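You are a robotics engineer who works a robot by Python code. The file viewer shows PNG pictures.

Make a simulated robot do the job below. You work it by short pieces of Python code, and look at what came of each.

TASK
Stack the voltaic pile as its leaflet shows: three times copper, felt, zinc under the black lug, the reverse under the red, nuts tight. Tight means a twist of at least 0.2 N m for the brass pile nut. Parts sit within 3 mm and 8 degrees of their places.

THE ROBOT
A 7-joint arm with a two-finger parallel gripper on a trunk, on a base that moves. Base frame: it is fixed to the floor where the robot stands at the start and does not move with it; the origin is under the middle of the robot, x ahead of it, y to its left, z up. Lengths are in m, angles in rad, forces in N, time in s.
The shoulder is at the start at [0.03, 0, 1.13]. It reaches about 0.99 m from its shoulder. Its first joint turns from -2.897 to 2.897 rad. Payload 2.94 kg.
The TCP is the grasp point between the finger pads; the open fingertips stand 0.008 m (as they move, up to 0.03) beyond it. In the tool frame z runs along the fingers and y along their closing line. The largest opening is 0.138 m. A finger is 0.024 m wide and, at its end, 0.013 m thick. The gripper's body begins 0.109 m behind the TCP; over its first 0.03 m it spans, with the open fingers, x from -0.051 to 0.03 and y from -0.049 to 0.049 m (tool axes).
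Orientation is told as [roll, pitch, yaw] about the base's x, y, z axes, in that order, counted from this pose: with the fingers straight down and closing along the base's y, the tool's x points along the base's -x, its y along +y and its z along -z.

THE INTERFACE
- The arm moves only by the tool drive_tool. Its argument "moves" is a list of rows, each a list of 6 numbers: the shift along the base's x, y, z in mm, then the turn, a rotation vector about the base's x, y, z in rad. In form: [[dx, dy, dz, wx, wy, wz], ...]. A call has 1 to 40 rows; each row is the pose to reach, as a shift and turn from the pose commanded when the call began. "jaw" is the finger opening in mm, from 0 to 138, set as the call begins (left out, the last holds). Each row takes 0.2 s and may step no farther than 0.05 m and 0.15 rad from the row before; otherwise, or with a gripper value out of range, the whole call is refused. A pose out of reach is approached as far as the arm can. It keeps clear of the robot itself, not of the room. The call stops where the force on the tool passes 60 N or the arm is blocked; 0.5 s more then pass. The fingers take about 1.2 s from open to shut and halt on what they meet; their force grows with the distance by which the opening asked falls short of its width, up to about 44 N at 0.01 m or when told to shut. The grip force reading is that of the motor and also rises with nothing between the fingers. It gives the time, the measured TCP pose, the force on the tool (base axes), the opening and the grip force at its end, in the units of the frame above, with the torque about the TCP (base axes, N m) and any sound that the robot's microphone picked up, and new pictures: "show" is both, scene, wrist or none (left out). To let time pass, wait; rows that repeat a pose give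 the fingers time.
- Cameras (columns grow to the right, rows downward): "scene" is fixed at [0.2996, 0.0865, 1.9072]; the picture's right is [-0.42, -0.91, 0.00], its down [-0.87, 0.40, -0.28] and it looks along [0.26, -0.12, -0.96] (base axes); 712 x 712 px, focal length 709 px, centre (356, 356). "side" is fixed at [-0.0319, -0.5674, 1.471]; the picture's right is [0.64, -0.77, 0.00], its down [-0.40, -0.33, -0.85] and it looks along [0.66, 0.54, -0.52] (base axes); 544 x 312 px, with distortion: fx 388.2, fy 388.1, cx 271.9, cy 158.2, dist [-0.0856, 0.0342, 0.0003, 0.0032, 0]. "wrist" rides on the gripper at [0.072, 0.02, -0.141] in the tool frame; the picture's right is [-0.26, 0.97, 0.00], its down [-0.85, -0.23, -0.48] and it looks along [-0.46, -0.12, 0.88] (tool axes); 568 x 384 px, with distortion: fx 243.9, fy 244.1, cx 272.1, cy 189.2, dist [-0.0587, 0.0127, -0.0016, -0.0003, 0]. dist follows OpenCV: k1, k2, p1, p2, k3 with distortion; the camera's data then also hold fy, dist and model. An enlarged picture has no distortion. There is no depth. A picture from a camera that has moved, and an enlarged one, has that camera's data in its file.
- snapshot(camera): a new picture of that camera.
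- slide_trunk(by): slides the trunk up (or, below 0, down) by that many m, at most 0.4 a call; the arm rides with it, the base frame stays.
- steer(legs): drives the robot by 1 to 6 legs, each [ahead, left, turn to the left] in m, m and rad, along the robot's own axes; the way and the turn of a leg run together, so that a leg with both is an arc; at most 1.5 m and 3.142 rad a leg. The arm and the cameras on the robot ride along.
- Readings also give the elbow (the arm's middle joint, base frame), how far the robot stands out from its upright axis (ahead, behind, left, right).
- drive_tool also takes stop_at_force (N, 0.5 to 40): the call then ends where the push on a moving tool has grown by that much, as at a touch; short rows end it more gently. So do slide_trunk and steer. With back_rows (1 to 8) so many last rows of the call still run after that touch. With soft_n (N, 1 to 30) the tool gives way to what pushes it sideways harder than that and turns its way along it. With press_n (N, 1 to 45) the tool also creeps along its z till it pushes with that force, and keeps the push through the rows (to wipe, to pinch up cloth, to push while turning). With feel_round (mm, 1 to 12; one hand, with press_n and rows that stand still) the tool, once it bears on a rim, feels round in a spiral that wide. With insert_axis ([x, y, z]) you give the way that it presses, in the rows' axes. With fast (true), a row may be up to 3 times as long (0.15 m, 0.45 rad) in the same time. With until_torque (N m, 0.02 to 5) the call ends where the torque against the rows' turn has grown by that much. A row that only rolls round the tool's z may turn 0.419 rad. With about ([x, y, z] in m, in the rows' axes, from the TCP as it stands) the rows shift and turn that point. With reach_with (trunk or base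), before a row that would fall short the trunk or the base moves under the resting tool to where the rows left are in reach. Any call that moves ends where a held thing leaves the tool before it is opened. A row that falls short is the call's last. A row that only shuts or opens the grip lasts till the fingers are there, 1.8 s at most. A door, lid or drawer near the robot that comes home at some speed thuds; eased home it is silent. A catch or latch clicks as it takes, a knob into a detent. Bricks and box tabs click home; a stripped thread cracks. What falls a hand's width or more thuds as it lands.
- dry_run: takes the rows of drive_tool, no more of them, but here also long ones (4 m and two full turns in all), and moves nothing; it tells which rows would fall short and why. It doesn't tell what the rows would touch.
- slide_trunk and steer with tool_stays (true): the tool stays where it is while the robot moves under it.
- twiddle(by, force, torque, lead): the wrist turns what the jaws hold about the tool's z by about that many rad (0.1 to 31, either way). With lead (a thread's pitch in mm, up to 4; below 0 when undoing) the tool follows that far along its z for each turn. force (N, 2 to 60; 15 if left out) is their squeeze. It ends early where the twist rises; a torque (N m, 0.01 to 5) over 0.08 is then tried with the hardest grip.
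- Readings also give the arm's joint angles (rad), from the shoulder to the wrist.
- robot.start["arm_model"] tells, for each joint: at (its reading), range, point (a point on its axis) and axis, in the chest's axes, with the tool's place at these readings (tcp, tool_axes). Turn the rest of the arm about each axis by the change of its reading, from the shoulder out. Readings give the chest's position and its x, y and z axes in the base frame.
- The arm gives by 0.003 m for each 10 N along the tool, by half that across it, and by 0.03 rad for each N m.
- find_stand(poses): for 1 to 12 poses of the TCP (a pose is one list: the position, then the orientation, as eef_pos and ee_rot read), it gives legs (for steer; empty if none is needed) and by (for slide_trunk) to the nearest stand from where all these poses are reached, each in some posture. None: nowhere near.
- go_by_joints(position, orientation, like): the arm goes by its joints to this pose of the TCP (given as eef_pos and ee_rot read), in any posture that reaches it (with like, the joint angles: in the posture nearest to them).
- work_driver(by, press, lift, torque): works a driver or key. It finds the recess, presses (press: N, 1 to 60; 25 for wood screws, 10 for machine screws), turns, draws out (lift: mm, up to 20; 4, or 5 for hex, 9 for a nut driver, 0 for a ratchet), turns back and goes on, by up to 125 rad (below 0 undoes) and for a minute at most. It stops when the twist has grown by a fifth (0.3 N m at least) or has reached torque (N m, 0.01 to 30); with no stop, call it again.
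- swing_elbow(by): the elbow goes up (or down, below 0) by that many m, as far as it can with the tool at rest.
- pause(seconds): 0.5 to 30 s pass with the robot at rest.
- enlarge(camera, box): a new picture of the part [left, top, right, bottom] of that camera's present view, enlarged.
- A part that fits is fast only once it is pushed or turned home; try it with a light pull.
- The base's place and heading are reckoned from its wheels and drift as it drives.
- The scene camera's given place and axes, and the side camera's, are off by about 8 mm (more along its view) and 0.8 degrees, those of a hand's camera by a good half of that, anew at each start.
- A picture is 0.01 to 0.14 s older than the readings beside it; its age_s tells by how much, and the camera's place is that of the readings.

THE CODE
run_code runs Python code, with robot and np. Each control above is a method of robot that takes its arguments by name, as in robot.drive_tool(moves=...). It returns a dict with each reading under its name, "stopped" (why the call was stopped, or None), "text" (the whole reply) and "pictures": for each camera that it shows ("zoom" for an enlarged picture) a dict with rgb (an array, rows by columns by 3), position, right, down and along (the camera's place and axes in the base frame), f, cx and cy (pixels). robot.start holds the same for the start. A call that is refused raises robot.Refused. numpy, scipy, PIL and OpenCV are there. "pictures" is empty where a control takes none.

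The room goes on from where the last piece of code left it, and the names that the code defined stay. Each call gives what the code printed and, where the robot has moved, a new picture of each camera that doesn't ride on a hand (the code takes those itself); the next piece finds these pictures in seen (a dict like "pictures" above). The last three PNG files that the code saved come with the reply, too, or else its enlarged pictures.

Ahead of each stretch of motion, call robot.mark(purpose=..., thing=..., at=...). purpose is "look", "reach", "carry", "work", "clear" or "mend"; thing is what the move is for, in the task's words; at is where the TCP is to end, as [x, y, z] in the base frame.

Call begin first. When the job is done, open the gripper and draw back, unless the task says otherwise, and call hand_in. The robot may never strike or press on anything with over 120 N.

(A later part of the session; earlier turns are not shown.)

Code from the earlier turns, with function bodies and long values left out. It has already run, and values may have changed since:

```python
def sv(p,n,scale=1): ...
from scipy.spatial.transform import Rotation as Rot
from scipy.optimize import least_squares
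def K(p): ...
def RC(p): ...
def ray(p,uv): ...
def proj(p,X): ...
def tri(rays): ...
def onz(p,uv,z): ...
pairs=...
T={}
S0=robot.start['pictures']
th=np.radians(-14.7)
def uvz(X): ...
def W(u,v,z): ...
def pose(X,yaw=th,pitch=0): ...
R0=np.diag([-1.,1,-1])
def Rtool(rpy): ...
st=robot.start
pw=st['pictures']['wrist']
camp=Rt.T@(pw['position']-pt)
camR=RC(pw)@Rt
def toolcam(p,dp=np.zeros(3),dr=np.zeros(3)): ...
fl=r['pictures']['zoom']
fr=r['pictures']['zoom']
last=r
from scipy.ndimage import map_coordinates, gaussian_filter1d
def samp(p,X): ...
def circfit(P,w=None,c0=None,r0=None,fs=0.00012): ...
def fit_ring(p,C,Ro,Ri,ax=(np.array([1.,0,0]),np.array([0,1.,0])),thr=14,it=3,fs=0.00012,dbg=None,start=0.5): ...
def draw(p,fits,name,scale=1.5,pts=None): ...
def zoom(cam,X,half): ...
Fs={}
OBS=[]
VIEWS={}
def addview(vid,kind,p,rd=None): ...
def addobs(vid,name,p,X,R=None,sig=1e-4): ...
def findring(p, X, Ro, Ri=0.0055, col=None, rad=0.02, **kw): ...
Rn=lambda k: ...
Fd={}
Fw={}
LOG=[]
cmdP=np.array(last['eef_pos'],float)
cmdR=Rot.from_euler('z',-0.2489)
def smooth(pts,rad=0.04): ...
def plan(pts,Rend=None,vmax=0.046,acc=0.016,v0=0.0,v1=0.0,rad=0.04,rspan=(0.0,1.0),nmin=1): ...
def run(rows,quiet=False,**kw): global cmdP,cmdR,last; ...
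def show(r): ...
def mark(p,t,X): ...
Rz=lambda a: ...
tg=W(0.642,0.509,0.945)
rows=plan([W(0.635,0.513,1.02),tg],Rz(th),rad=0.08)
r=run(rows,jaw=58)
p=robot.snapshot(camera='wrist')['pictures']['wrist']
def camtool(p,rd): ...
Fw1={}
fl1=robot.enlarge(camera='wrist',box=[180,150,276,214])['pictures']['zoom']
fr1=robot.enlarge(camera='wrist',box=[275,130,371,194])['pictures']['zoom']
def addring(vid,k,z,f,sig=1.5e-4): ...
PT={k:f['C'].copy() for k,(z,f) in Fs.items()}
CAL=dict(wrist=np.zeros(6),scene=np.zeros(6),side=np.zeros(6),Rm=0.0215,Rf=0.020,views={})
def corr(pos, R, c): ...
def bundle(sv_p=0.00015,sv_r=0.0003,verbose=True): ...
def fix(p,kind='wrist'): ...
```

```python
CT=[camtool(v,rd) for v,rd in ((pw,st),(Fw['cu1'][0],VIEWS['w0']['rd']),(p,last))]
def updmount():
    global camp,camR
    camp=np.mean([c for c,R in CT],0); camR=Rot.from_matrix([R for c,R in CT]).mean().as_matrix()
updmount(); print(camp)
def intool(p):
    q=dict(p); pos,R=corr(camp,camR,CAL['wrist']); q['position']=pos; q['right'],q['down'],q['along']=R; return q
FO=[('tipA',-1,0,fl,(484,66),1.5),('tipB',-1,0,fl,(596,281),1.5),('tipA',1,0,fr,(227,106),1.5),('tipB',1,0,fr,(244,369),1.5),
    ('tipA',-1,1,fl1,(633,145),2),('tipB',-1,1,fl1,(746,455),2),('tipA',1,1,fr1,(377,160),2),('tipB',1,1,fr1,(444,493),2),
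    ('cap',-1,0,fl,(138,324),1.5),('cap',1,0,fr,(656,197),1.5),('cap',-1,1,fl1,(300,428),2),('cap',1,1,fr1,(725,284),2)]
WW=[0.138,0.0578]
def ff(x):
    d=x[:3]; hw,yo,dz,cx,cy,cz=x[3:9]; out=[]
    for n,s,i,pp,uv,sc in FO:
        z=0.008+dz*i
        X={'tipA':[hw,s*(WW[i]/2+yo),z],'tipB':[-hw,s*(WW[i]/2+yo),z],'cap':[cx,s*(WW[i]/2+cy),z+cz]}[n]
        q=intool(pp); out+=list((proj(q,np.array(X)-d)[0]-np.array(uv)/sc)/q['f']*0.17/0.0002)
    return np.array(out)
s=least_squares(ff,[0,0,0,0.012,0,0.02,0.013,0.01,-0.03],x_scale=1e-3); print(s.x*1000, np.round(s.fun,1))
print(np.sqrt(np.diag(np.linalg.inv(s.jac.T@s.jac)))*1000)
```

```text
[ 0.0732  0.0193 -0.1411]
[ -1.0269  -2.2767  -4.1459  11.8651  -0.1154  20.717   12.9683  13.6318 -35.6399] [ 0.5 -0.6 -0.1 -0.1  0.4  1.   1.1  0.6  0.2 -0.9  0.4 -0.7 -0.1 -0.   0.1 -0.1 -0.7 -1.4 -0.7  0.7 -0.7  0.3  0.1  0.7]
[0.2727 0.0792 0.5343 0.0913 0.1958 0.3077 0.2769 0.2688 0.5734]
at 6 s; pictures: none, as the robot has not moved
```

```python
import inspect
FX=s.x[3:].copy()
def fingres(c,y):
    pos,R=corr(camp,camR,c); hw,yo,dz,cx,cy,cz=y; out=[]
    for (n,sg,i,pp,uv,sc) in FO:
        z=0.008+dz*i
        X={'tipA':[hw,sg*(WW[i]/2+yo),z],'tipB':[-hw,sg*(WW[i]/2+yo),z],'cap':[cx,sg*(WW[i]/2+cy),z+cz]}[n]
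        q=R@(np.array(X)-pos); m=(np.array(uv)/sc-[pp['cx'],pp['cy']])/pp['f']
        out+=list((q[:2]/q[2]-m)*0.17/0.0002)
    return out
def bundle(sv_p=0.00015,sv_r=0.0003,verbose=True,free=()):
    global FX
    names=sorted({o['name'] for o in OBS}); wv=[v for v in VIEWS if VIEWS[v]['kind']=='wrist']
    ni={n:i for i,n in enumerate(names)}; vi={v:i for i,v in enumerate(wv)}
    x0=np.r_[CAL['wrist'],CAL['scene'],CAL['side'],CAL['Rm'],CAL['Rf'],FX,np.concatenate([PT[n] for n in names]),np.concatenate([CAL['views'].get(v,np.zeros(6)) for v in wv])]
    N=len(names); vl=list(VIEWS); ov=np.array([vl.index(o['v']) for o in OBS]); on=np.array([ni[o['name']] for o in OBS])
    om=np.array([o['n'] for o in OBS]); osg=np.array([o['sig'] for o in OBS]); oa=np.array([o['a'] or 0 for o in OBS]); of=np.array([o['name'][0]=='f' for o in OBS])
    def f(x,split=False):
        C=dict(wrist=x[0:6],scene=x[6:12],side=x[12:18]); P=x[26:26+3*N].reshape(-1,3); D=x[26+3*N:].reshape(-1,6)
        cams=[corr(d['pos'],d['R'],C[d['kind']]+(D[vi[v]] if v in vi else 0)) for v,d in VIEWS.items()]
        cp=np.array([c[0] for c in cams]); cR=np.array([c[1] for c in cams])
        c=np.einsum('nij,nj->ni',cR[ov],P[on]-cp[ov])
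        e=np.c_[c[:,:2]/c[:,2:]-om,np.where(oa>0,np.where(of,x[19],x[18])/c[:,2]-oa,0)]/osg[:,None]
        if split: return e
        out=list(e.ravel())
        out+=list(x[0:3]/0.005)+list(x[3:6]/0.006)+list(x[6:9]/0.008)+list(x[9:12]/0.012)+list(x[12:15]/0.008)+list(x[15:18]/0.012)
        out+=list((D[:,:3]/sv_p).ravel())+list((D[:,3:]/sv_r).ravel())+fingres(x[:6],x[20:26])
        for grp in (('cu','zn'),('f',)):
            zs=np.array([P[ni[n],2] for n in names if n.startswith(grp) and n[-1].isdigit()]); out+=list((zs-zs.mean())/0.00005)
        return np.array(out)
    s=least_squares(f,x0,loss='soft_l1',x_scale=1e-3); x=s.x; FX=x[20:26]
    CAL.update(wrist=x[0:6],scene=x[6:12],side=x[12:18],Rm=x[18],Rf=x[19],views={v:x[26+3*N:].reshape(-1,6)[vi[v]] for v in wv})
    for n in names: PT[n]=x[26+3*ni[n]:29+3*ni[n]].copy()
    if verbose:
        e=f(x,True)
        for v in VIEWS:
            m=[i for i,o in enumerate(OBS) if o['v']==v]
            if m: print(v,len(m),np.sqrt((e[m]**2).mean(0)),CAL['views'].get(v,np.zeros(6))*1000)
        for k in ('wrist','scene','side','Rm','Rf'): print(k,np.array(CAL[k])*1000)
        print('fing',FX*1000)
bundle()
for k in ('cu1','cu6','zn1','zn6','znlow'): print(k,uvz(PT[k]))
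Rn=lambda k:0.0205 if k[0]=='f' else 0.022
def thick(p,C,R,hmax=0.012):
    d=np.array(p['position'])-C; a0=np.arctan2(d[1],d[0]); hs=np.arange(-0.002,hmax,0.00005)
    an=a0+np.linspace(-0.5,0.5,21)
    X=C+R*np.c_[np.cos(an),np.sin(an),0*an][:,None,:]-hs[None,:,None]*np.array([0,0,1.])
    I=samp(p,X).mean(0); G=np.linalg.norm(np.gradient(gaussian_filter1d(I,2,axis=0),axis=0),axis=1)
    pk=[i for i in range(1,len(G)-1) if G[i]>G[i-1] and G[i]>G[i+1] and G[i]>0.25*np.nanmax(G)]
    return [(round(hs[i]*1000,2),round(G[i],1)) for i in pk]
for k in ('cu4','cu5','f4','f5','zn1','zn4','znlow'):
    z,f=Fw1[k]; print(k,thick(z,f['C'],f['R']), 'scale',Rn(k)/f['R'])
```

```text
scene 18 [0.173  0.1662 0.491 ] [0. 0. 0. 0. 0. 0.]
side 10 [0.2971 0.279  0.    ] [0. 0. 0. 0. 0. 0.]
w0 9 [0.4916 0.6875 0.4812] [ 0.0914 -0.1168  0.0581 -0.1023 -0.2057  0.102 ]
w1 13 [0.2108 0.1622 0.4624] [-0.0866  0.1166 -0.0574  0.1121  0.2131 -0.0396]
wrist [-1.0736  3.535  -3.0691 -0.2683 -3.6866  3.6382]
scene [  1.0823   1.3991  -9.4252 -10.5011  -7.2365  -4.1511]
side [ 8.0114  9.2001 -2.445  -1.1496  4.6937 -2.6006]
Rm 22.00201774507063
Rf 20.50016616080962
fing [ 11.8598  -0.1256  20.7238  12.9375  13.6317 -35.5699]
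cu1 [0.6498 0.5075 0.8668]
cu6 [0.6501 0.1274 0.8668]
zn1 [0.78   0.5074 0.8668]
zn6 [0.7799 0.1268 0.8668]
znlow [0.8499 0.1573 0.8588]
cu4 [(np.float64(-0.0), np.float64(2.9)), (np.float64(3.9), np.float64(4.6))] scale 1.0433724649654088
cu5 [(np.float64(3.9), np.float64(7.3))] scale 1.043304768012068
f4 [(np.float64(-0.0), np.float64(5.4)), (np.float64(3.85), np.float64(4.3))] scale 1.0433151220343944
f5 [(np.float64(-0.0), np.float64(6.5)), (np.float64(3.9), np.float64(5.8)), (np.float64(5.65), np.float64(1.7))] scale 1.0428716246953922
zn1 [(np.float64(-0.05), np.float64(4.4)), (np.float64(3.85), np.float64(5.6))] scale 1.0440504182969106
zn4 [(np.float64(-0.0), np.float64(4.7)), (np.float64(3.9), np.float64(7.4))] scale 1.0413678150726964
znlow [(np.float64(-0.0), np.float64(3.5)), (np.float64(3.8), np.float64(6.7))] scale 1.0408825477884913
at 6 s; pictures: none, as the robot has not moved
```

```python
def tcp_from(p):
    Rt=RC(p).T@camR; return np.array(p['position'])-Rt@camp, Rt
def wsnap(): return robot.snapshot(camera='wrist')['pictures']['wrist']
def tipz(w): return 0.030-(0.078-np.sqrt(0.078**2-(w/2-0.0147)**2))
def tipnow(w=0.044,p=None):
    p=p or wsnap(); pt,Rt=tcp_from(p); return pt+Rt@np.array([0,0,tipz(w)]),Rt
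def tilt(Rt): return (Rot.from_matrix(Rt@R0)*cmdR.inv()).as_rotvec()
tp,Rt=tipnow(); print(uvz(tp),tilt(Rt),(tp+[0,0,tipz(0.044)]-cmdP)*1000)
want=PT['cu1']+[0,0,-0.0048]
tg=cmdP+(want-tp)
rows=plan([cmdP+[*(tg-cmdP)[:2],-0.02],tg],acc=0.01,rad=0.02); print(np.round(rows,2))
mark('reach','copper disc',tg)
r=run(rows)
tp,Rt=tipnow(); print((tp-want)*1000,tilt(Rt))
z=zoom('wrist',PT['cu1'],56); zf=fix(z); f=fit_ring(zf,PT['cu1'],0.022,0.0056); draw(zf,[f],'a.png'); print((f['C']-PT['cu1'])*1000,(f['Ci']-PT['cu1'])*1000,f['R'],f['n'])
z=zoom('side',PT['cu1'],26); sv(z,'b.png',2)
```

```text
[0.6424 0.509  0.9157] [-0.0002  0.0032  0.0002] [ 0.3931 -0.0672  0.315 ]
[[  1.39  -0.69  -4.22   0.     0.     0.  ]
 [  4.58  -2.28 -16.78   0.     0.     0.  ]
 [  6.75  -3.36 -36.09   0.     0.     0.  ]
 [  6.81  -3.39 -49.15   0.     0.     0.  ]
 [  6.81  -3.39 -53.64   0.     0.     0.  ]]
t=7.1 uvz=[0.6496 0.5093 0.8896] err_mm=[ 0.6  1.8 -1.8] rerr=[-0.001  0.003 -0.   ] F=[-0.4, 0.1, 0.6] T=[-0.03, -0.01, -0.02] w=0.0576 g=0.0 chest=1.1302 stop=None {"joints allow a turn about the tool's z of": [3.316, -4.014]}
[ 0.8614  0.577  -1.2066] [-0.0016  0.0017  0.0005]
[0.5684 0.0624 0.    ] [0.5817 0.0326 0.    ] 0.022137591295055055 101
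at 7 s; pictures: scene, side, a.png, b.png
```

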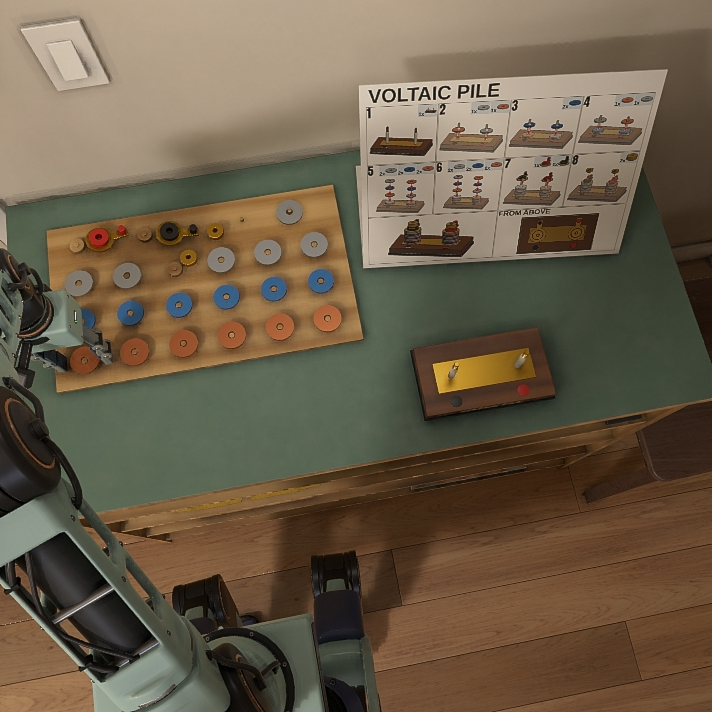

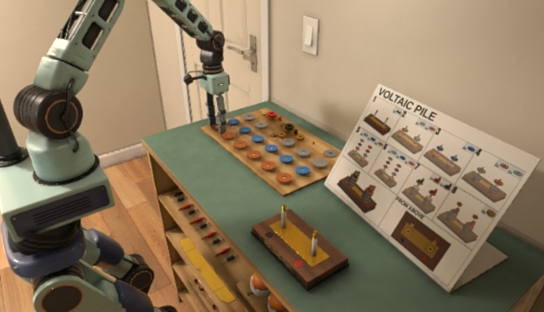

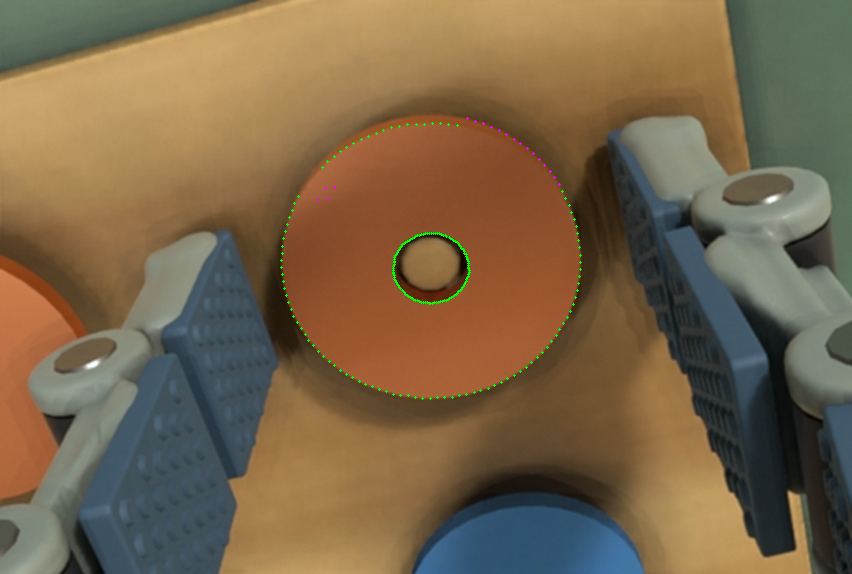

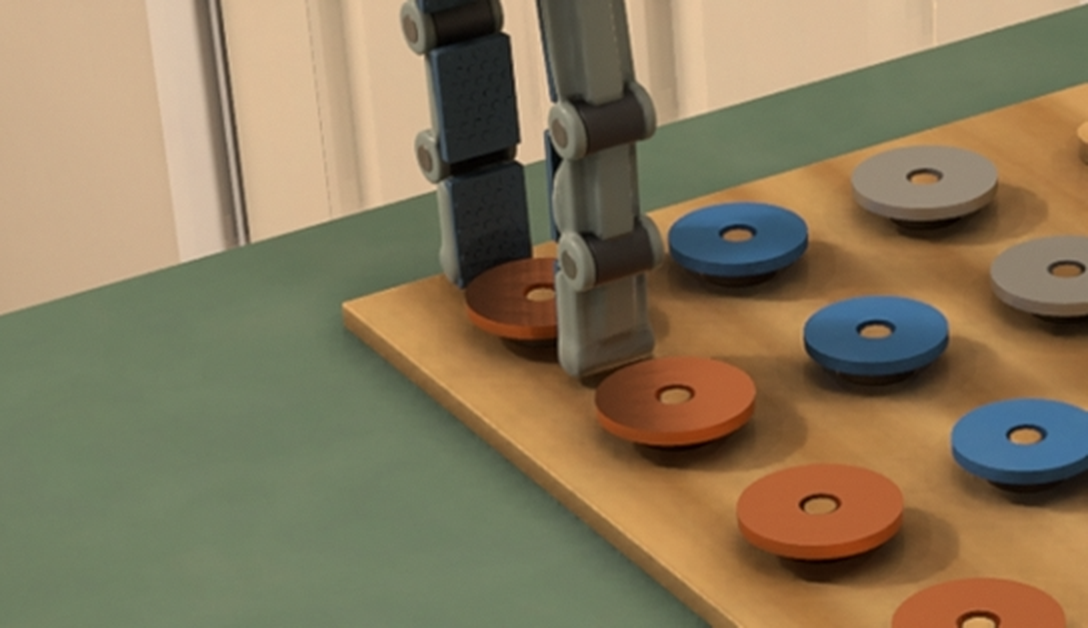

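```python
RH=0.0056
def ring3d(p,C,Ro,Ri=RH,nrm=np.array([0,0,1.]),free_tilt=False,thr=14,**kw):
    """pose of a ring of known radii in the frame of p"""
    C=np.array(C,float); n=nrm/np.linalg.norm(nrm)
    for it in range(2):
        e1=np.cross([0,1.,0],n); e1/=np.linalg.norm(e1); e2=np.cross(n,e1)
        f=fit_ring(p,C,Ro,Ri,ax=(e1,e2),it=2,thr=thr,**kw)
        o=np.array(p['position']); toc=(o-C)-n*((o-C)@n); toc/=np.linalg.norm(toc)
        Po=f['Po']; Pi=f.get('Pi',np.zeros((0,3)))
        wo=np.where(((Po-f['C'])@toc)/Ro>0.2,0.35,1.0)
        def res(x):
            c=C+x[:3]; nn=n+x[3]*e1+x[4]*e2; nn/=np.linalg.norm(nn); out=[]
            for P,R,w in ((Po,Ro,wo),(Pi,Ri+x[5],0.7)):
                d=P-o; X=o+d*(((c-o)@nn)/(d@nn))[:,None]; out.append((np.linalg.norm(X-c,axis=1)-R)*w/0.00004)
            return np.r_[np.concatenate(out),x[3:5]/(0.02 if free_tilt else 1e-5),x[5]/0.0001]
        sc=Ro/f['R']; c0=o+(f.get('Ci',f['C'])-o)*sc
        s=least_squares(res,np.r_[c0-C,0,0,0],loss='cauchy',x_scale=1e-3); x=s.x
        C=C+x[:3]; n=n+x[3]*e1+x[4]*e2; n/=np.linalg.norm(n)
    f['c3']=C; f['nrm']=n; f['good']=int((np.abs(s.fun[:len(Po)])/wo<2.5).sum()); f['goodi']=int((np.abs(s.fun[len(Po):-3])<2.5).sum()); f['dRi']=x[5]
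    return f
f=ring3d(zf,PT['cu1'],0.022); print((f['c3']-PT['cu1'])*1000,f['good'],f['goodi'],f['dRi'])
f=ring3d(intool(z0:=zoom('wrist',PT['cu1'],56)),[0,0,0.024],0.022,nrm=np.array([0,0,-1.])); print(f['c3']*1000,f['good'],f['goodi'],f['dRi'])
addview('w2','wrist',z0,last)
for k in ('f1','cu3','cu4','zn1'):
    z=zoom('wrist',PT[k],44); zf=fix(z)
    try:
        f=ring3d(zf,PT[k],Rn(k)); print(k,(f['c3']-PT[k])*1000,f['good'],f['goodi'],f['dRi'])
    except Exception as e: print(k,e)
print(camtool(z0,last)[0])
```

```text
[0.2114 0.2499 0.9609] 97 120 -8.522987638584985e-06
[ 0.5412 -0.4955 22.7152] 88 120 -9.357285940096027e-06
f1 [0.2222 0.3382 0.7987] 98 110 2.6706430380294526e-06
cu3 [0.4876 0.2818 0.9923] 112 113 4.592331353040611e-06
cu4 [0.5966 0.1351 0.9703] 94 112 3.151015842338866e-05
zn1 [0.2911 0.3819 0.6929] 75 108 8.178637289370048e-06
[ 0.0725  0.0182 -0.1418]
at 7 s; pictures: 172_zoom.png, 174_zoom.png, 176_zoom.png
```

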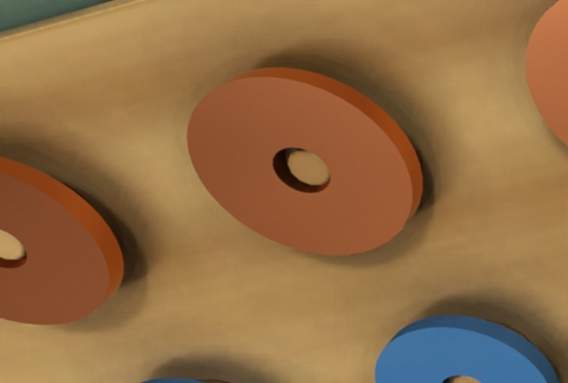

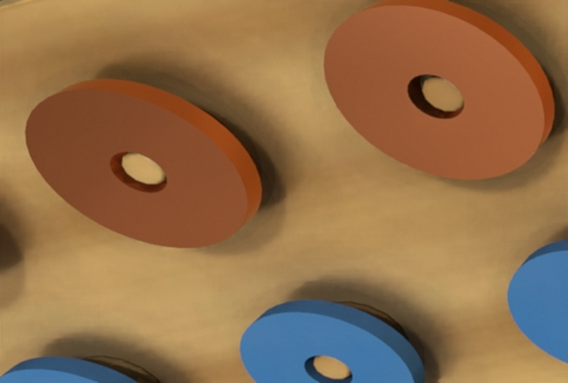

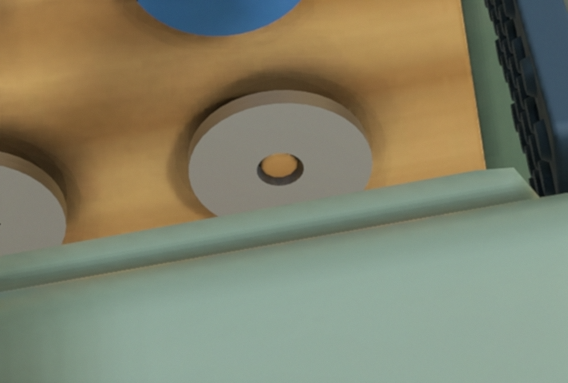

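```python
def wzoom(half=56,X=(0,0,0.026)):
    c=proj(intool(pw),np.array(X,float))[0]; hx=half*568/384
    return robot.enlarge(camera='wrist',box=[float(c[0]-hx),float(c[1]-half),float(c[0]+hx),float(c[1]+half)])['pictures']['zoom']
def inhand(Ro,zt=0.025,name=None,free_tilt=False,Ri=RH,**kw):
    z=wzoom(46,(0,0,zt)); q=intool(z); f=ring3d(q,[0,0,zt],Ro,Ri,nrm=np.array([0,0,-1.]),free_tilt=free_tilt,**kw)
    if name: draw(q,[f],name)
    return f,z
tp,Rt=tipnow()
d=Rt@np.array([0.00054,-0.0005,0.0227-0.0247])*1000
mark('reach','copper disc',cmdP+d/1000)
r=run([[*map(float,d),0,0,0]]*4,jaw=39)
f,z=inhand(0.022,name='a.png',free_tilt=True); print(f['c3']*1000,f['nrm'],f['good'],f['goodi'])
z=zoom('side',PT['cu1'],26); sv(z,'b.png',2)
```

```text
t=8.0 uvz=[0.6481 0.5074 0.8924] err_mm=[-0.7  0.6 -1. ] rerr=[-0.001  0.003 -0.   ] F=[0.2, -0.2, -0.5] T=[0.03, 0.01, -0.02] w=0.0437 g=14.9 chest=1.1302 stop=None {'mean force': [-0.08, 0.05, 0.33], "joints allow a turn about the tool's z of": [3.316, -4.014]}
[ 0.2807 -0.1292 23.7939] [ 0.0004  0.0005 -1.    ] 55 119
at 8 s; pictures: scene, side, a.png, b.png
```

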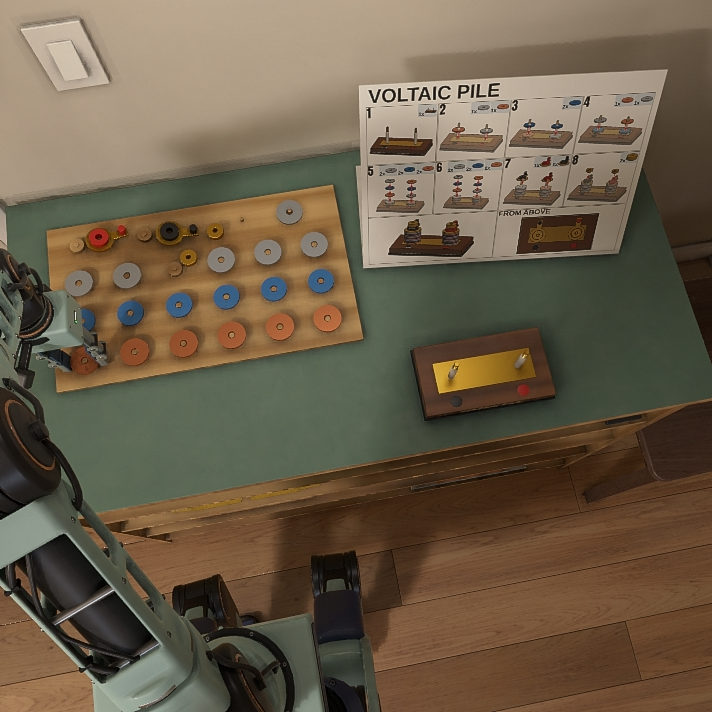

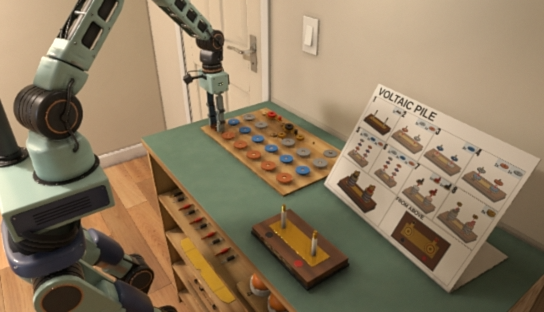

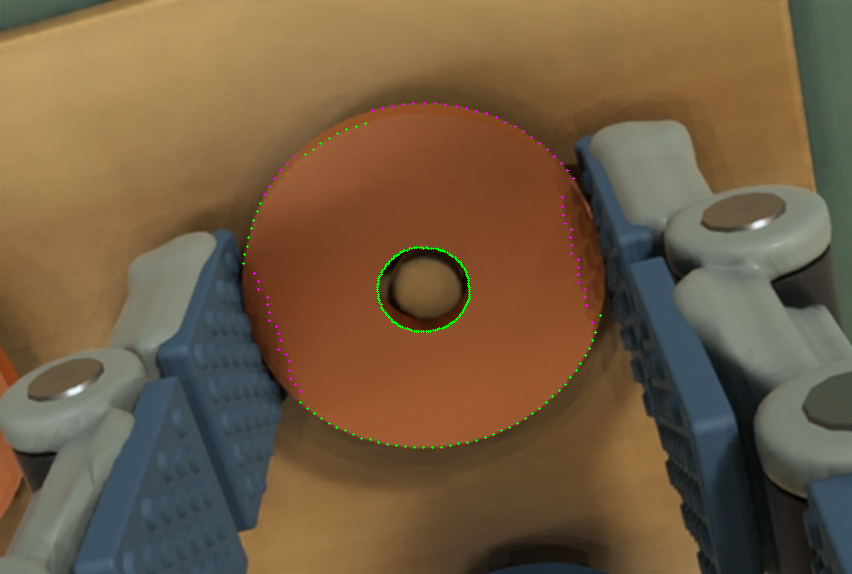

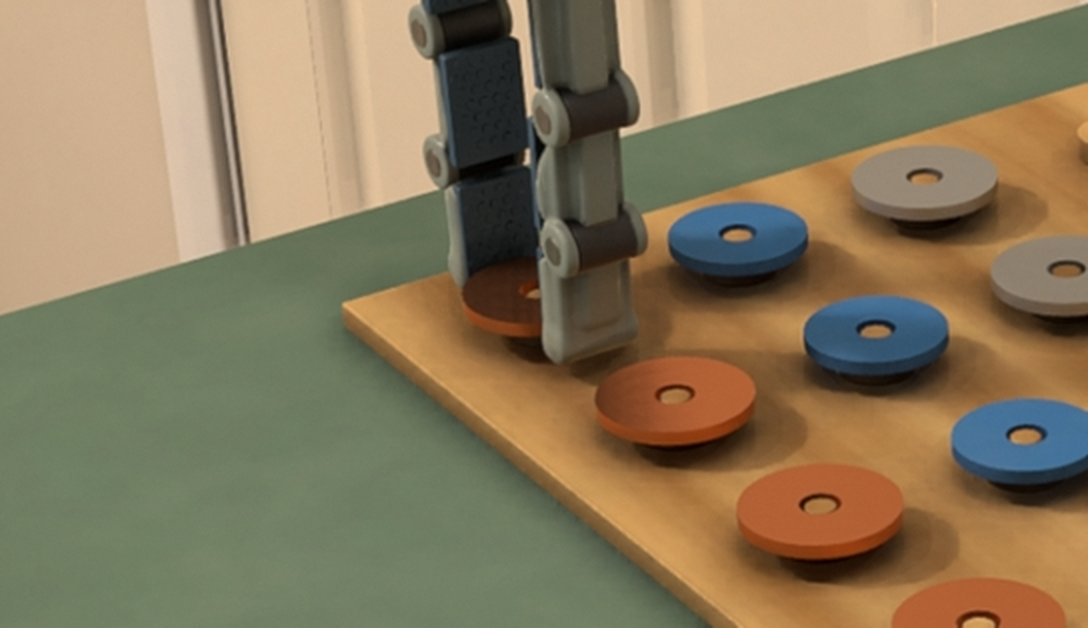

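```python
def zoomc(cam,X,half):
    p=fix(S0[cam],cam); c=proj(p,X)[0]; h,w=p['rgb'].shape[:2]; hx=half*w/h
    c=np.clip(c,[hx,half],[w-hx,h-half])
    return robot.enlarge(camera=cam,box=[float(c[0]-hx),float(c[1]-half),float(c[0]+hx),float(c[1]+half)])['pictures']['zoom']
for k in ('postK_top','postR_top','postK_bot','postR_bot','dotK','dotR','pl1','pl2','pl3','pl4','lugR','lugK','nut1','nut2'):
    a,u,b,v=pairs[k]; X,e=tri([ray(fix(a,'scene'),u),ray(fix(b,'side'),np.array(v)/1.6)]); T[k]=X; print(k,uvz(X),np.round(e[0]*1000,2))
mid=(T['postK_top']+T['postR_bot'])/2
bs=zoomc('scene',mid,59); sv(bs,'a.png',1.5)
bK=zoomc('side',(T['postK_top']+T['postK_bot'])/2,26); sv(bK,'b.png',2)
bR=zoomc('side',(T['postR_top']+T['postR_bot'])/2,26); sv(bR,'c.png',2)
```

```text
postK_top [ 0.5206 -0.0415  0.939 ] 0.01
postR_top [ 0.5195 -0.1452  0.939 ] 0.02
postK_bot [ 0.5204 -0.0413  0.8747] 0.08
postR_bot [ 0.5193 -0.1455  0.8749] 0.03
dotK [ 0.4805 -0.0411  0.8737] 0.08
dotR [ 0.4796 -0.1452  0.8735] 0.08
pl1 [ 0.5454 -0.0187  0.8736] 0.91
pl2 [ 0.4972 -0.0176  0.8747] 0.19
pl3 [ 0.4959 -0.1688  0.8751] 0.15
pl4 [ 0.5427 -0.1697  0.8752] 0.01
lugR [0.8517 0.468  0.8744] 0.26
lugK [0.8422 0.3542 0.8747] 0.12
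nut1 [0.794  0.3305 0.8674] 0.65
nut2 [0.8333 0.2818 0.8678] 0.29
at 8 s; pictures: a.png, b.png, c.png
```

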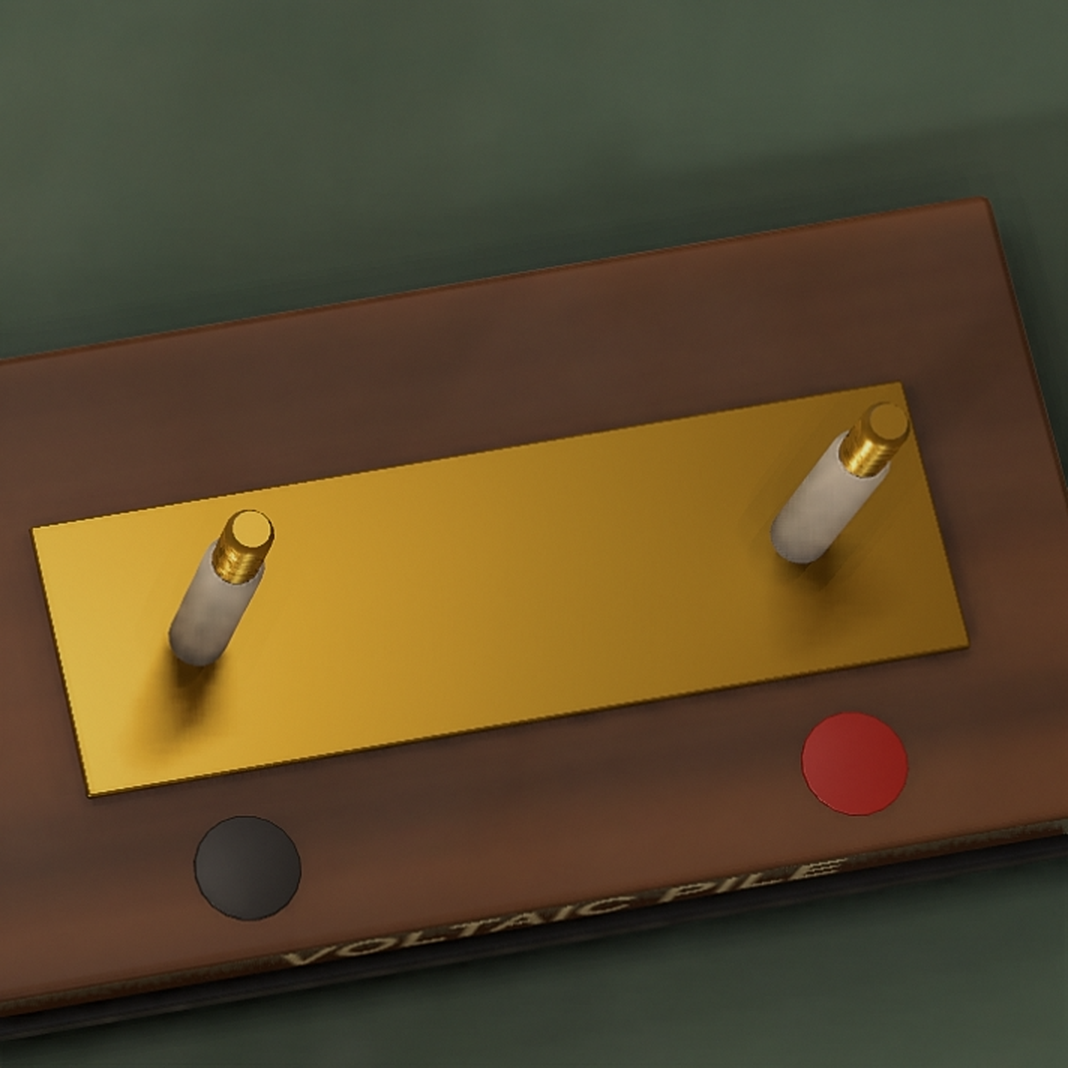

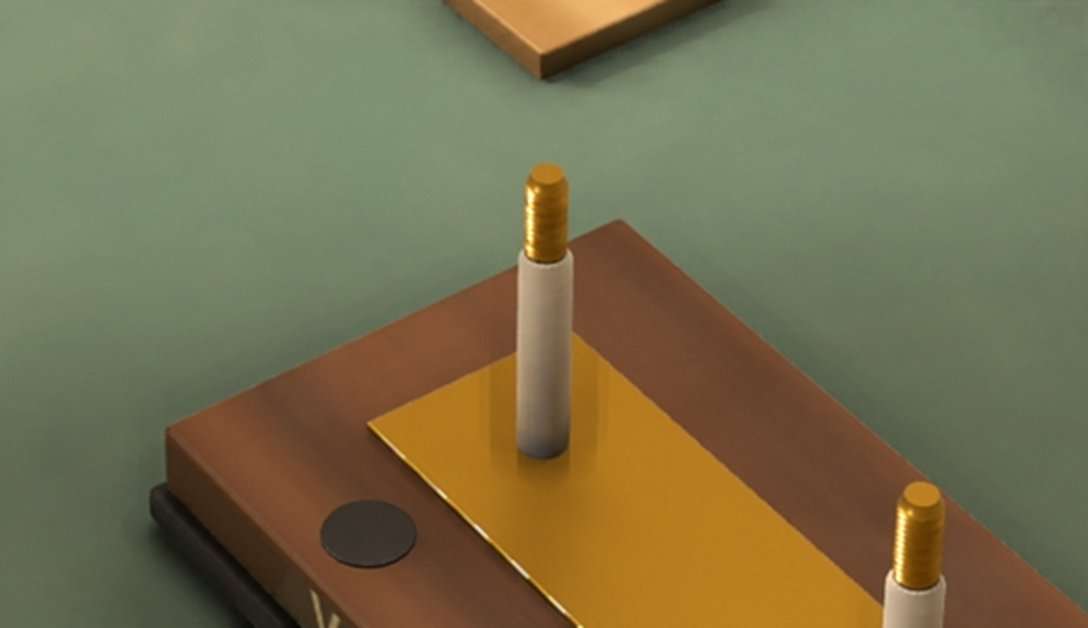

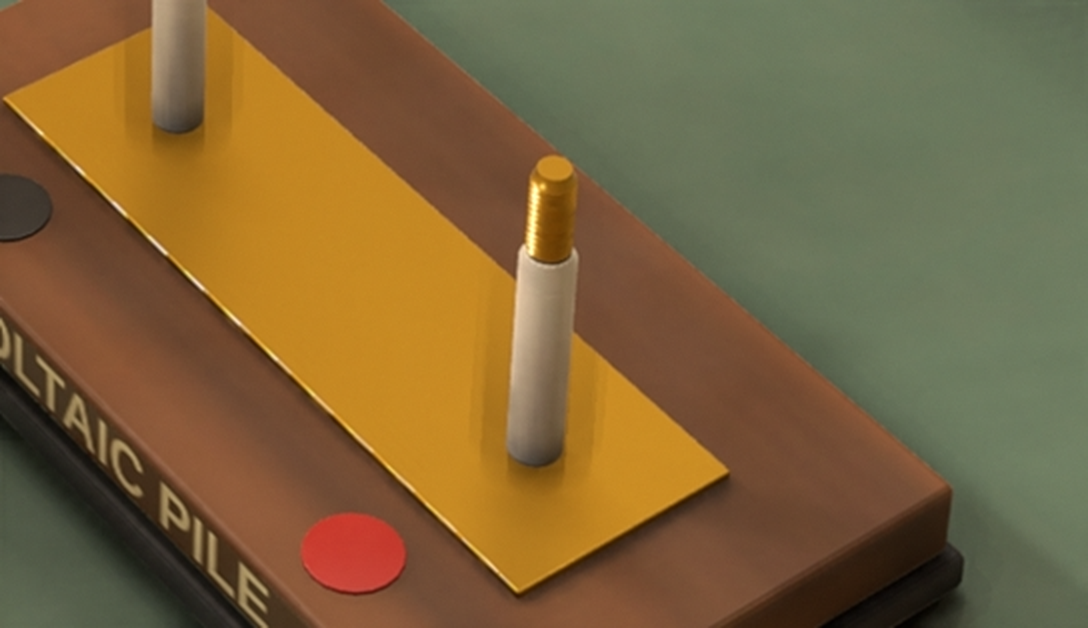

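```python
bsf,bKf,bRf=fix(bs,'scene'),fix(bK,'side'),fix(bR,'side')
for k,sd,sdf in (('dotK',bK,bKf),('dotR',bR,bRf)):
    f1=fit_ring(bsf,T[k],0.009,0.0,thr=20); f2=fit_ring(sdf,T[k],0.009,0.0,thr=20,fs=0.0002)
    X,e=tri([ray(bsf,proj(bsf,f1['C'])[0]),ray(sdf,proj(sdf,f2['C'])[0])]); PT[k]=X
    print(k,uvz(X),e,f1['R'],f1['n'],f2['R'],f2['n'])
    addobs('scene',k,bsf,f1['C'],None,5e-5); addobs('side',k,sdf,f2['C'],None,1.5e-4)
def post_edges(p,C,zs,R):
    o=np.array(p['position']); d=(C-o)*[1,1,0]; d/=np.linalg.norm(d); t=np.array([-d[1],d[0],0]); ss=np.arange(-0.009,0.009,0.00005)
    X=np.array([C[0],C[1],0])+np.array(zs)[:,None,None]*np.array([0,0,1.])+ss[None,:,None]*t
    I=samp(p,X); sat=(I[...,2]/(I[...,0]+1)).mean(0); G=np.gradient(gaussian_filter1d(sat,2))
    a=np.argmax(np.where(abs(ss+R)<0.002,G,-1)); b=np.argmin(np.where(abs(ss-R)<0.002,G,1))
    return t,(ss[a]+ss[b])/2,(ss[b]-ss[a])/2
for k,sdf,uvs,uvd in (('K',bKf,(253,528),(547,174)),('R',bRf,(887,421),(554,168))):
    X,e=tri([ray(bsf,np.array(uvs)/1.5),ray(sdf,np.array(uvd)/2)]); print('top',k,uvz(X),e); PT['top'+k]=X
    addobs('scene','top'+k,bsf,onz(bsf,np.array(uvs)/1.5,0.939),None,1e-4); addobs('side','top'+k,sdf,onz(sdf,np.array(uvd)/2,0.939),None,2e-4)
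    for q in (bsf,sdf): print(post_edges(q,X,np.arange(0.882,0.897,0.001),0.0048))
X=PT['topK']; o=bKf['position']; d=(o-X)*[1,1,0]; d/=np.linalg.norm(d)
for nm,R,uv in (('sleeve top near',0.0048,(546,266)),('sleeve bot near',0.0048,(543,459))):
    oo,dd=ray(bKf,np.array(uv)/2); Q=X+d*R; tt=((Q-oo)[:2]@dd[:2])/(dd[:2]@dd[:2]); print(nm,(oo+tt*dd)[2])
print('thread R',43/2/2/bKf['f']*((X-o)@RC(bKf)[2]), 'base yaw',np.degrees(np.arctan2(*(PT['topK']-PT['topR'])[[1,0]]))-90, np.linalg.norm(PT['topK']-PT['topR']))
print(uvz(PT['topK']-PT['dotK']),uvz(PT['topR']-PT['dotR']))
```

```text
dotK [ 0.4805 -0.0411  0.8737] [np.float64(7.693929457488165e-06), np.float64(7.693929457495241e-06)] 0.008620868587132223 97 0.008798569968964245 113
dotR [ 0.4796 -0.1453  0.8737] [np.float64(4.180663867297099e-06), np.float64(4.180663867336526e-06)] 0.008757105350870015 119 0.008832893343161832 120
top K [ 0.5207 -0.0416  0.9392] [np.float64(0.00010009055654961152), np.float64(0.00010009055654965293)]
(array([0.7958, 0.6056, 0.    ]), np.float64(0.00012499999999994547), np.float64(0.004674999999999972))
(array([-0.6112,  0.7915,  0.    ]), np.float64(0.00012499999999994547), np.float64(0.005174999999999969))
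top R [ 0.5199 -0.1454  0.939 ] [np.float64(4.282150740153843e-05), np.float64(4.2821507401458295e-05)]
(array([0.9037, 0.4282, 0.    ]), np.float64(-0.0003250000000000518), np.float64(0.00502499999999997))
(array([-0.5227,  0.8525,  0.    ]), np.float64(-2.5000000000053625e-05), np.float64(0.00502499999999997))
sleeve top near 0.9216671585804789
sleeve bot near 0.8751837719012698
thread R 0.0038984047176371466 base yaw -15.134339025114798 0.10377168016838027
[ 0.0401 -0.0005  0.0655] [ 0.0403 -0.0001  0.0653]
at 8 s; pictures: none, as the robot has not moved
```

```python
def setposts():
    global BU,BV,POST,byaw
    d=PT['dotK']-PT['dotR']; d[2]=0; BV=d/np.linalg.norm(d); BU=np.array([BV[1],-BV[0],0]); byaw=np.arctan2(BU[1],BU[0])
    POST={k:PT['dot'+k]+0.0401*BU+[0,0,0.0654] for k in 'KR'}
setposts(); print(np.degrees(byaw),[uvz(POST[k]) for k in 'KR'])
Z=np.array([0,0,1.])
held=f['c3'].copy()
def tcp_for(top,held,R=None):
    R=cmdR if R is None else R
    return top-(R.as_matrix()@R0)@held
tg=tcp_for(POST['K']+Z*0.010,held)
rows=plan([cmdP+Z*0.10,tg+Z*0.035,tg],rad=[(0.085,0.15),(0.10,0.028)],acc=0.012); print(np.round(rows,1)); print(robot.dry_run(moves=rows)['text'])
mark('carry','copper disc',tg)
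r=run(rows)
f,z=inhand(0.022,name='a.png',free_tilt=True); print(f['c3']*1000,f['nrm'],f['good'],f['goodi'])
p=wsnap(); sv(p,'b.png',2)
z=zoomc('side',POST['K']-Z*0.01,26); sv(z,'c.png',2)
```

```text
-15.219795738975632 [array([ 0.5206, -0.0415,  0.9391]), array([ 0.5197, -0.1457,  0.9391])]
[[   0.     0.     6.6    0.     0.     0. ]
 [  -0.3   -0.5   24.6    0.     0.     0. ]
 [  -4.4   -8.4   52.5    0.     0.     0. ]
 [ -18.1  -34.3   80.4    0.     0.     0. ]
 [ -37.7  -71.4   96.     0.     0.     0. ]
 [ -58.5 -110.7  102.6    0.     0.     0. ]
 [ -79.5 -150.5  104.4    0.     0.     0. ]
 [-100.5 -190.3  105.5    0.     0.     0. ]
 [-121.5 -230.1  106.7    0.     0.     0. ]
 [-142.5 -269.8  107.9    0.     0.     0. ]
 [-163.5 -309.6  109.     0.     0.     0. ]
 [-184.5 -349.4  110.2    0.     0.     0. ]
 [-205.5 -389.2  111.3    0.     0.     0. ]
 [-226.6 -429.   112.1    0.     0.     0. ]
 [-245.6 -465.   109.3    0.     0.     0. ]
 [-258.7 -489.8  100.6    0.     0.     0. ]
 [-263.  -497.9   86.1    0.     0.     0. ]
 [-263.  -497.9   79.5    0.     0.     0. ]]
every row is in reach
t=12.0 uvz=[ 0.5216 -0.0421  0.9718] err_mm=[ 0.4 -0.9 -1.1] rerr=[-0.001  0.003 -0.   ] F=[-0.4, -0.4, -1.0] T=[-0.03, 0.0, -0.01] w=0.0437 g=14.9 chest=1.1302 stop=None {"joints allow a turn about the tool's z of": [4.538, -2.967]}
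[ 0.243  -0.1372 23.9959] [ 0.0083  0.0008 -1.    ] 41 65
at 12 s; pictures: scene, side, a.png, b.png, c.png
```

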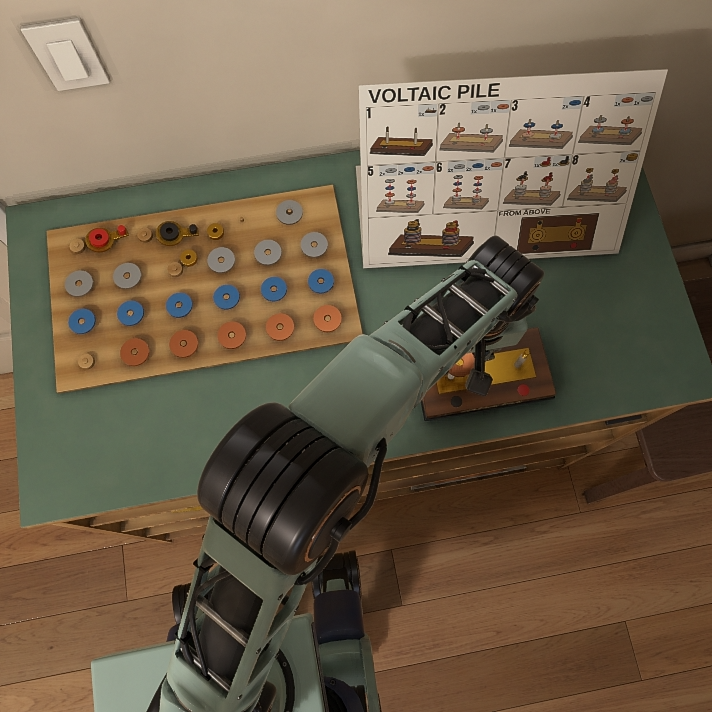

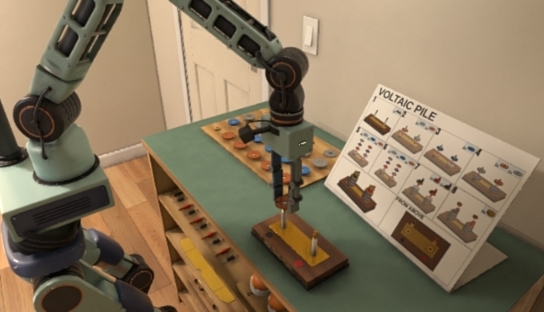

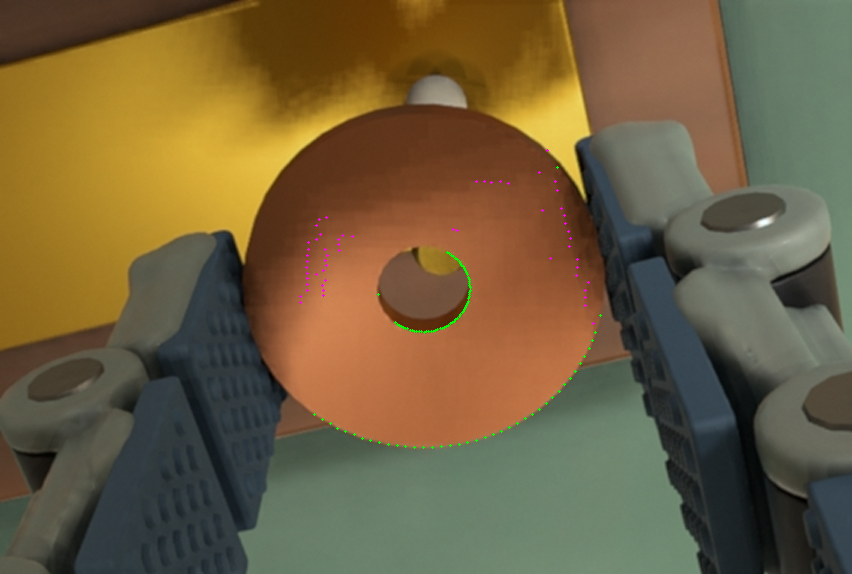

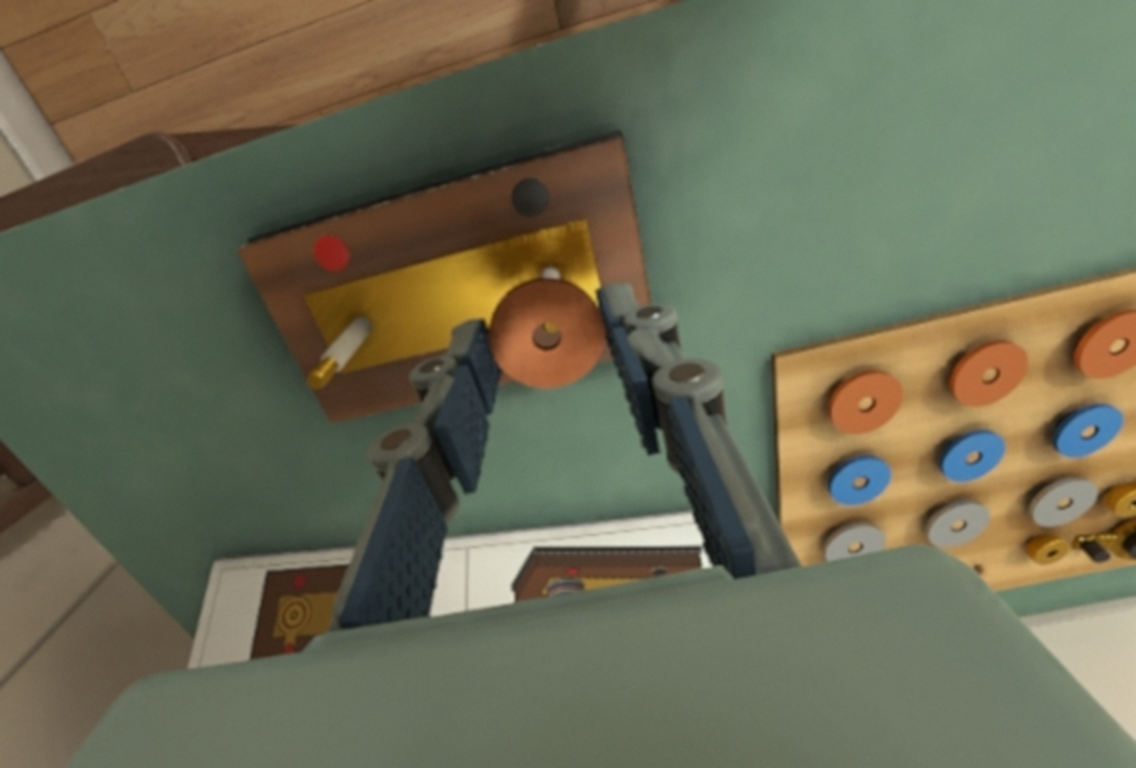

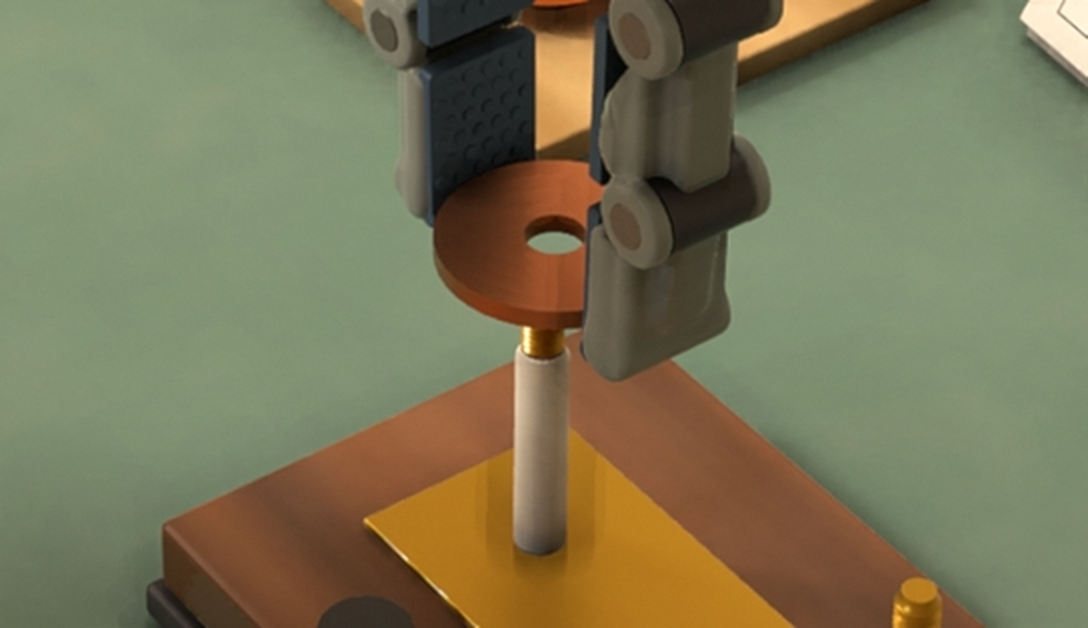

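```python
def edges(p,C,R,n,ang,win,step=0.00004):
    e1=np.cross([0,1.,0],n); e1/=np.linalg.norm(e1); e2=np.cross(n,e1)
    D=np.cos(ang)[:,None]*e1+np.sin(ang)[:,None]*e2; rs=np.arange(-win-8*step,win+8*step,step)
    I=0
    for da in (-0.00025,0,0.00025):
        a=ang+da/R; Dd=np.cos(a)[:,None]*e1+np.sin(a)[:,None]*e2
        I=I+samp(p,C+(R+rs)[None,:,None]*Dd[:,None,:])/3
    G=np.linalg.norm(np.gradient(gaussian_filter1d(I,2,axis=1),axis=1),axis=2); G=np.nan_to_num(G)[:,8:-8]; rs=rs[8:-8]
    i=G.argmax(1); ok=(i>0)&(i<len(rs)-1)&(G.max(1)>0.8)
    return (C+(R+rs[i])[:,None]*D)[ok],G.max(1)[ok]
def refine(p,C,rings,nrm=np.array([0,0,1.]),wins=(0.0015,0.0008,0.0004,0.0003),fixz=False,free_tilt=False):
    """rings: list of (R, depth below top, which half: 'all'/'far'/'near', weight)"""
    C=np.array(C,float); n=nrm/np.linalg.norm(nrm); o=np.array(p['position'])
    for win in wins:
        e1=np.cross([0,1.,0],n); e1/=np.linalg.norm(e1); e2=np.cross(n,e1)
        a0=np.arctan2((o-C)@e2,(o-C)@e1); E=[]
        for R,h,half,w in rings:
            ang={'all':np.linspace(0,2*np.pi,120,endpoint=False),'far':a0+np.pi+np.linspace(-1.5,1.5,70),'near':a0+np.linspace(-1.1,1.1,50)}[half]
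            E.append(edges(p,C-h*n,R,n,ang,win)[0])
        def res(x):
            nn=n+x[3]*e1+x[4]*e2; nn/=np.linalg.norm(nn); out=[]
            for P,(R,h,half,w) in zip(E,rings):
                c=C+x[:3]-h*nn; d=P-o; X=o+d*(((c-o)@nn)/(d@nn))[:,None]; out.append((np.linalg.norm(X-c,axis=1)-R)*w/max(0.00004,win/10))
            return np.r_[np.concatenate(out),x[3:5]/(0.01 if free_tilt else 1e-5),x[:3]@n/(1e-6 if fixz else 0.001)]
        s=least_squares(res,np.zeros(5),loss='cauchy',x_scale=1e-3); x=s.x
        C=C+x[:3]; n=n+x[3]*e1+x[4]*e2; n/=np.linalg.norm(n)
    good=np.abs(s.fun[:-3])<2; sp=np.split(good,np.cumsum([len(P) for P in E])[:-1])
    return dict(c3=C,nrm=n,good=[int(g.sum()) for g in sp],Po=np.concatenate(E),ino=good)
def discmodel(R): return [(R,0,'far',1),(R,0.004,'near',0.5),(RH,0,'all',0.8),(R,0,'near',0.5)]
def disc(p,C,R,nrm=np.array([0,0,1.]),wins=(0.0015,0.0008,0.0004,0.0003),**kw):
    f=refine(p,C,discmodel(R)[:3:2],nrm,wins[:2],**kw)
    return refine(p,f['c3'],discmodel(R),f['nrm'],wins[2:],**kw)
def inhand(R,C=(0,0,0.0243),name=None,**kw):
    z=wzoom(44,C); q=intool(z); f=disc(q,C,R,np.array([0,0,-1.]),**kw)
    if name: draw(q,[f],name)
    return f
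f=inhand(0.022,name='a.png',free_tilt=True); print(f['c3']*1000,f['nrm'],f['good']); held=f['c3']
def wz(X,half,p=None):
    p=fix(p or wsnap()); c=proj(p,X)[0]; hx=half*568/384; c=np.clip(c,[hx,half],[568-hx,384-half])
    return robot.enlarge(camera='wrist',box=[float(c[0]-hx),float(c[1]-half),float(c[0]+hx),float(c[1]+half)])['pictures']['zoom']
p=wsnap(); addview('w3','wrist',p,last); CT.append(camtool(p,last)); CT.append(camtool(z0,VIEWS['w2']['rd']))
RD=0.0088
for k in ('dotK','dotR'):
    z=fix(wz(PT[k],32,p)); g=refine(z,PT[k],[(RD,0,'all',1)],wins=(0.003,0.0015,0.0008,0.0004),fixz=True); print(k,(g['c3']-PT[k])*1000,g['good']); 
    addobs('w3',k,z,g['c3'],None,1.5e-4)
    g2=refine(z,g['c3'],[(RD,0,'all',1)],wins=(0.0004,0.0004)); print('  free',(g2['c3']-PT[k])*1000,g2['good'])
    if k=='dotK': draw(z,[g],'b.png')
for k in ('cu6','f6','cu5','f4'):
    z=fix(wz(PT[k],32,p)); g=disc(z,PT[k],Rn(k),wins=(0.003,0.001,0.0004,0.0003)); print(k,(g['c3']-PT[k])*1000,g['good']); addobs('w3',k,z,g['c3'],Rn(k),1.5e-4)
zt=wz(POST['R'],32,p); draw(fix(zt),[],'c.png',2,pts=[POST['R']])
```

```text
[ 0.1572 -0.1488 24.1182] [ 0.0041  0.004  -1.    ] [69, 49, 115, 26]
dotK [0.2177 0.4006 0.    ] [39]
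  free [-0.487   0.9604  4.8643] [114]
dotR [0.1179 0.0433 0.0001] [71]
  free [0.0765 1.1824 2.1367] [112]
cu6 [-0.088   0.7826  0.1798] [67, 50, 108, 50]
f6 [ 0.4644  0.9508 -0.3048] [67, 49, 113, 50]
cu5 [ 0.0095  0.8805 -0.1266] [66, 50, 106, 50]
f4 [ 0.5045  1.3619 -0.6861] [67, 50, 105, 50]
at 12 s; pictures: a.png, b.png, c.png
```

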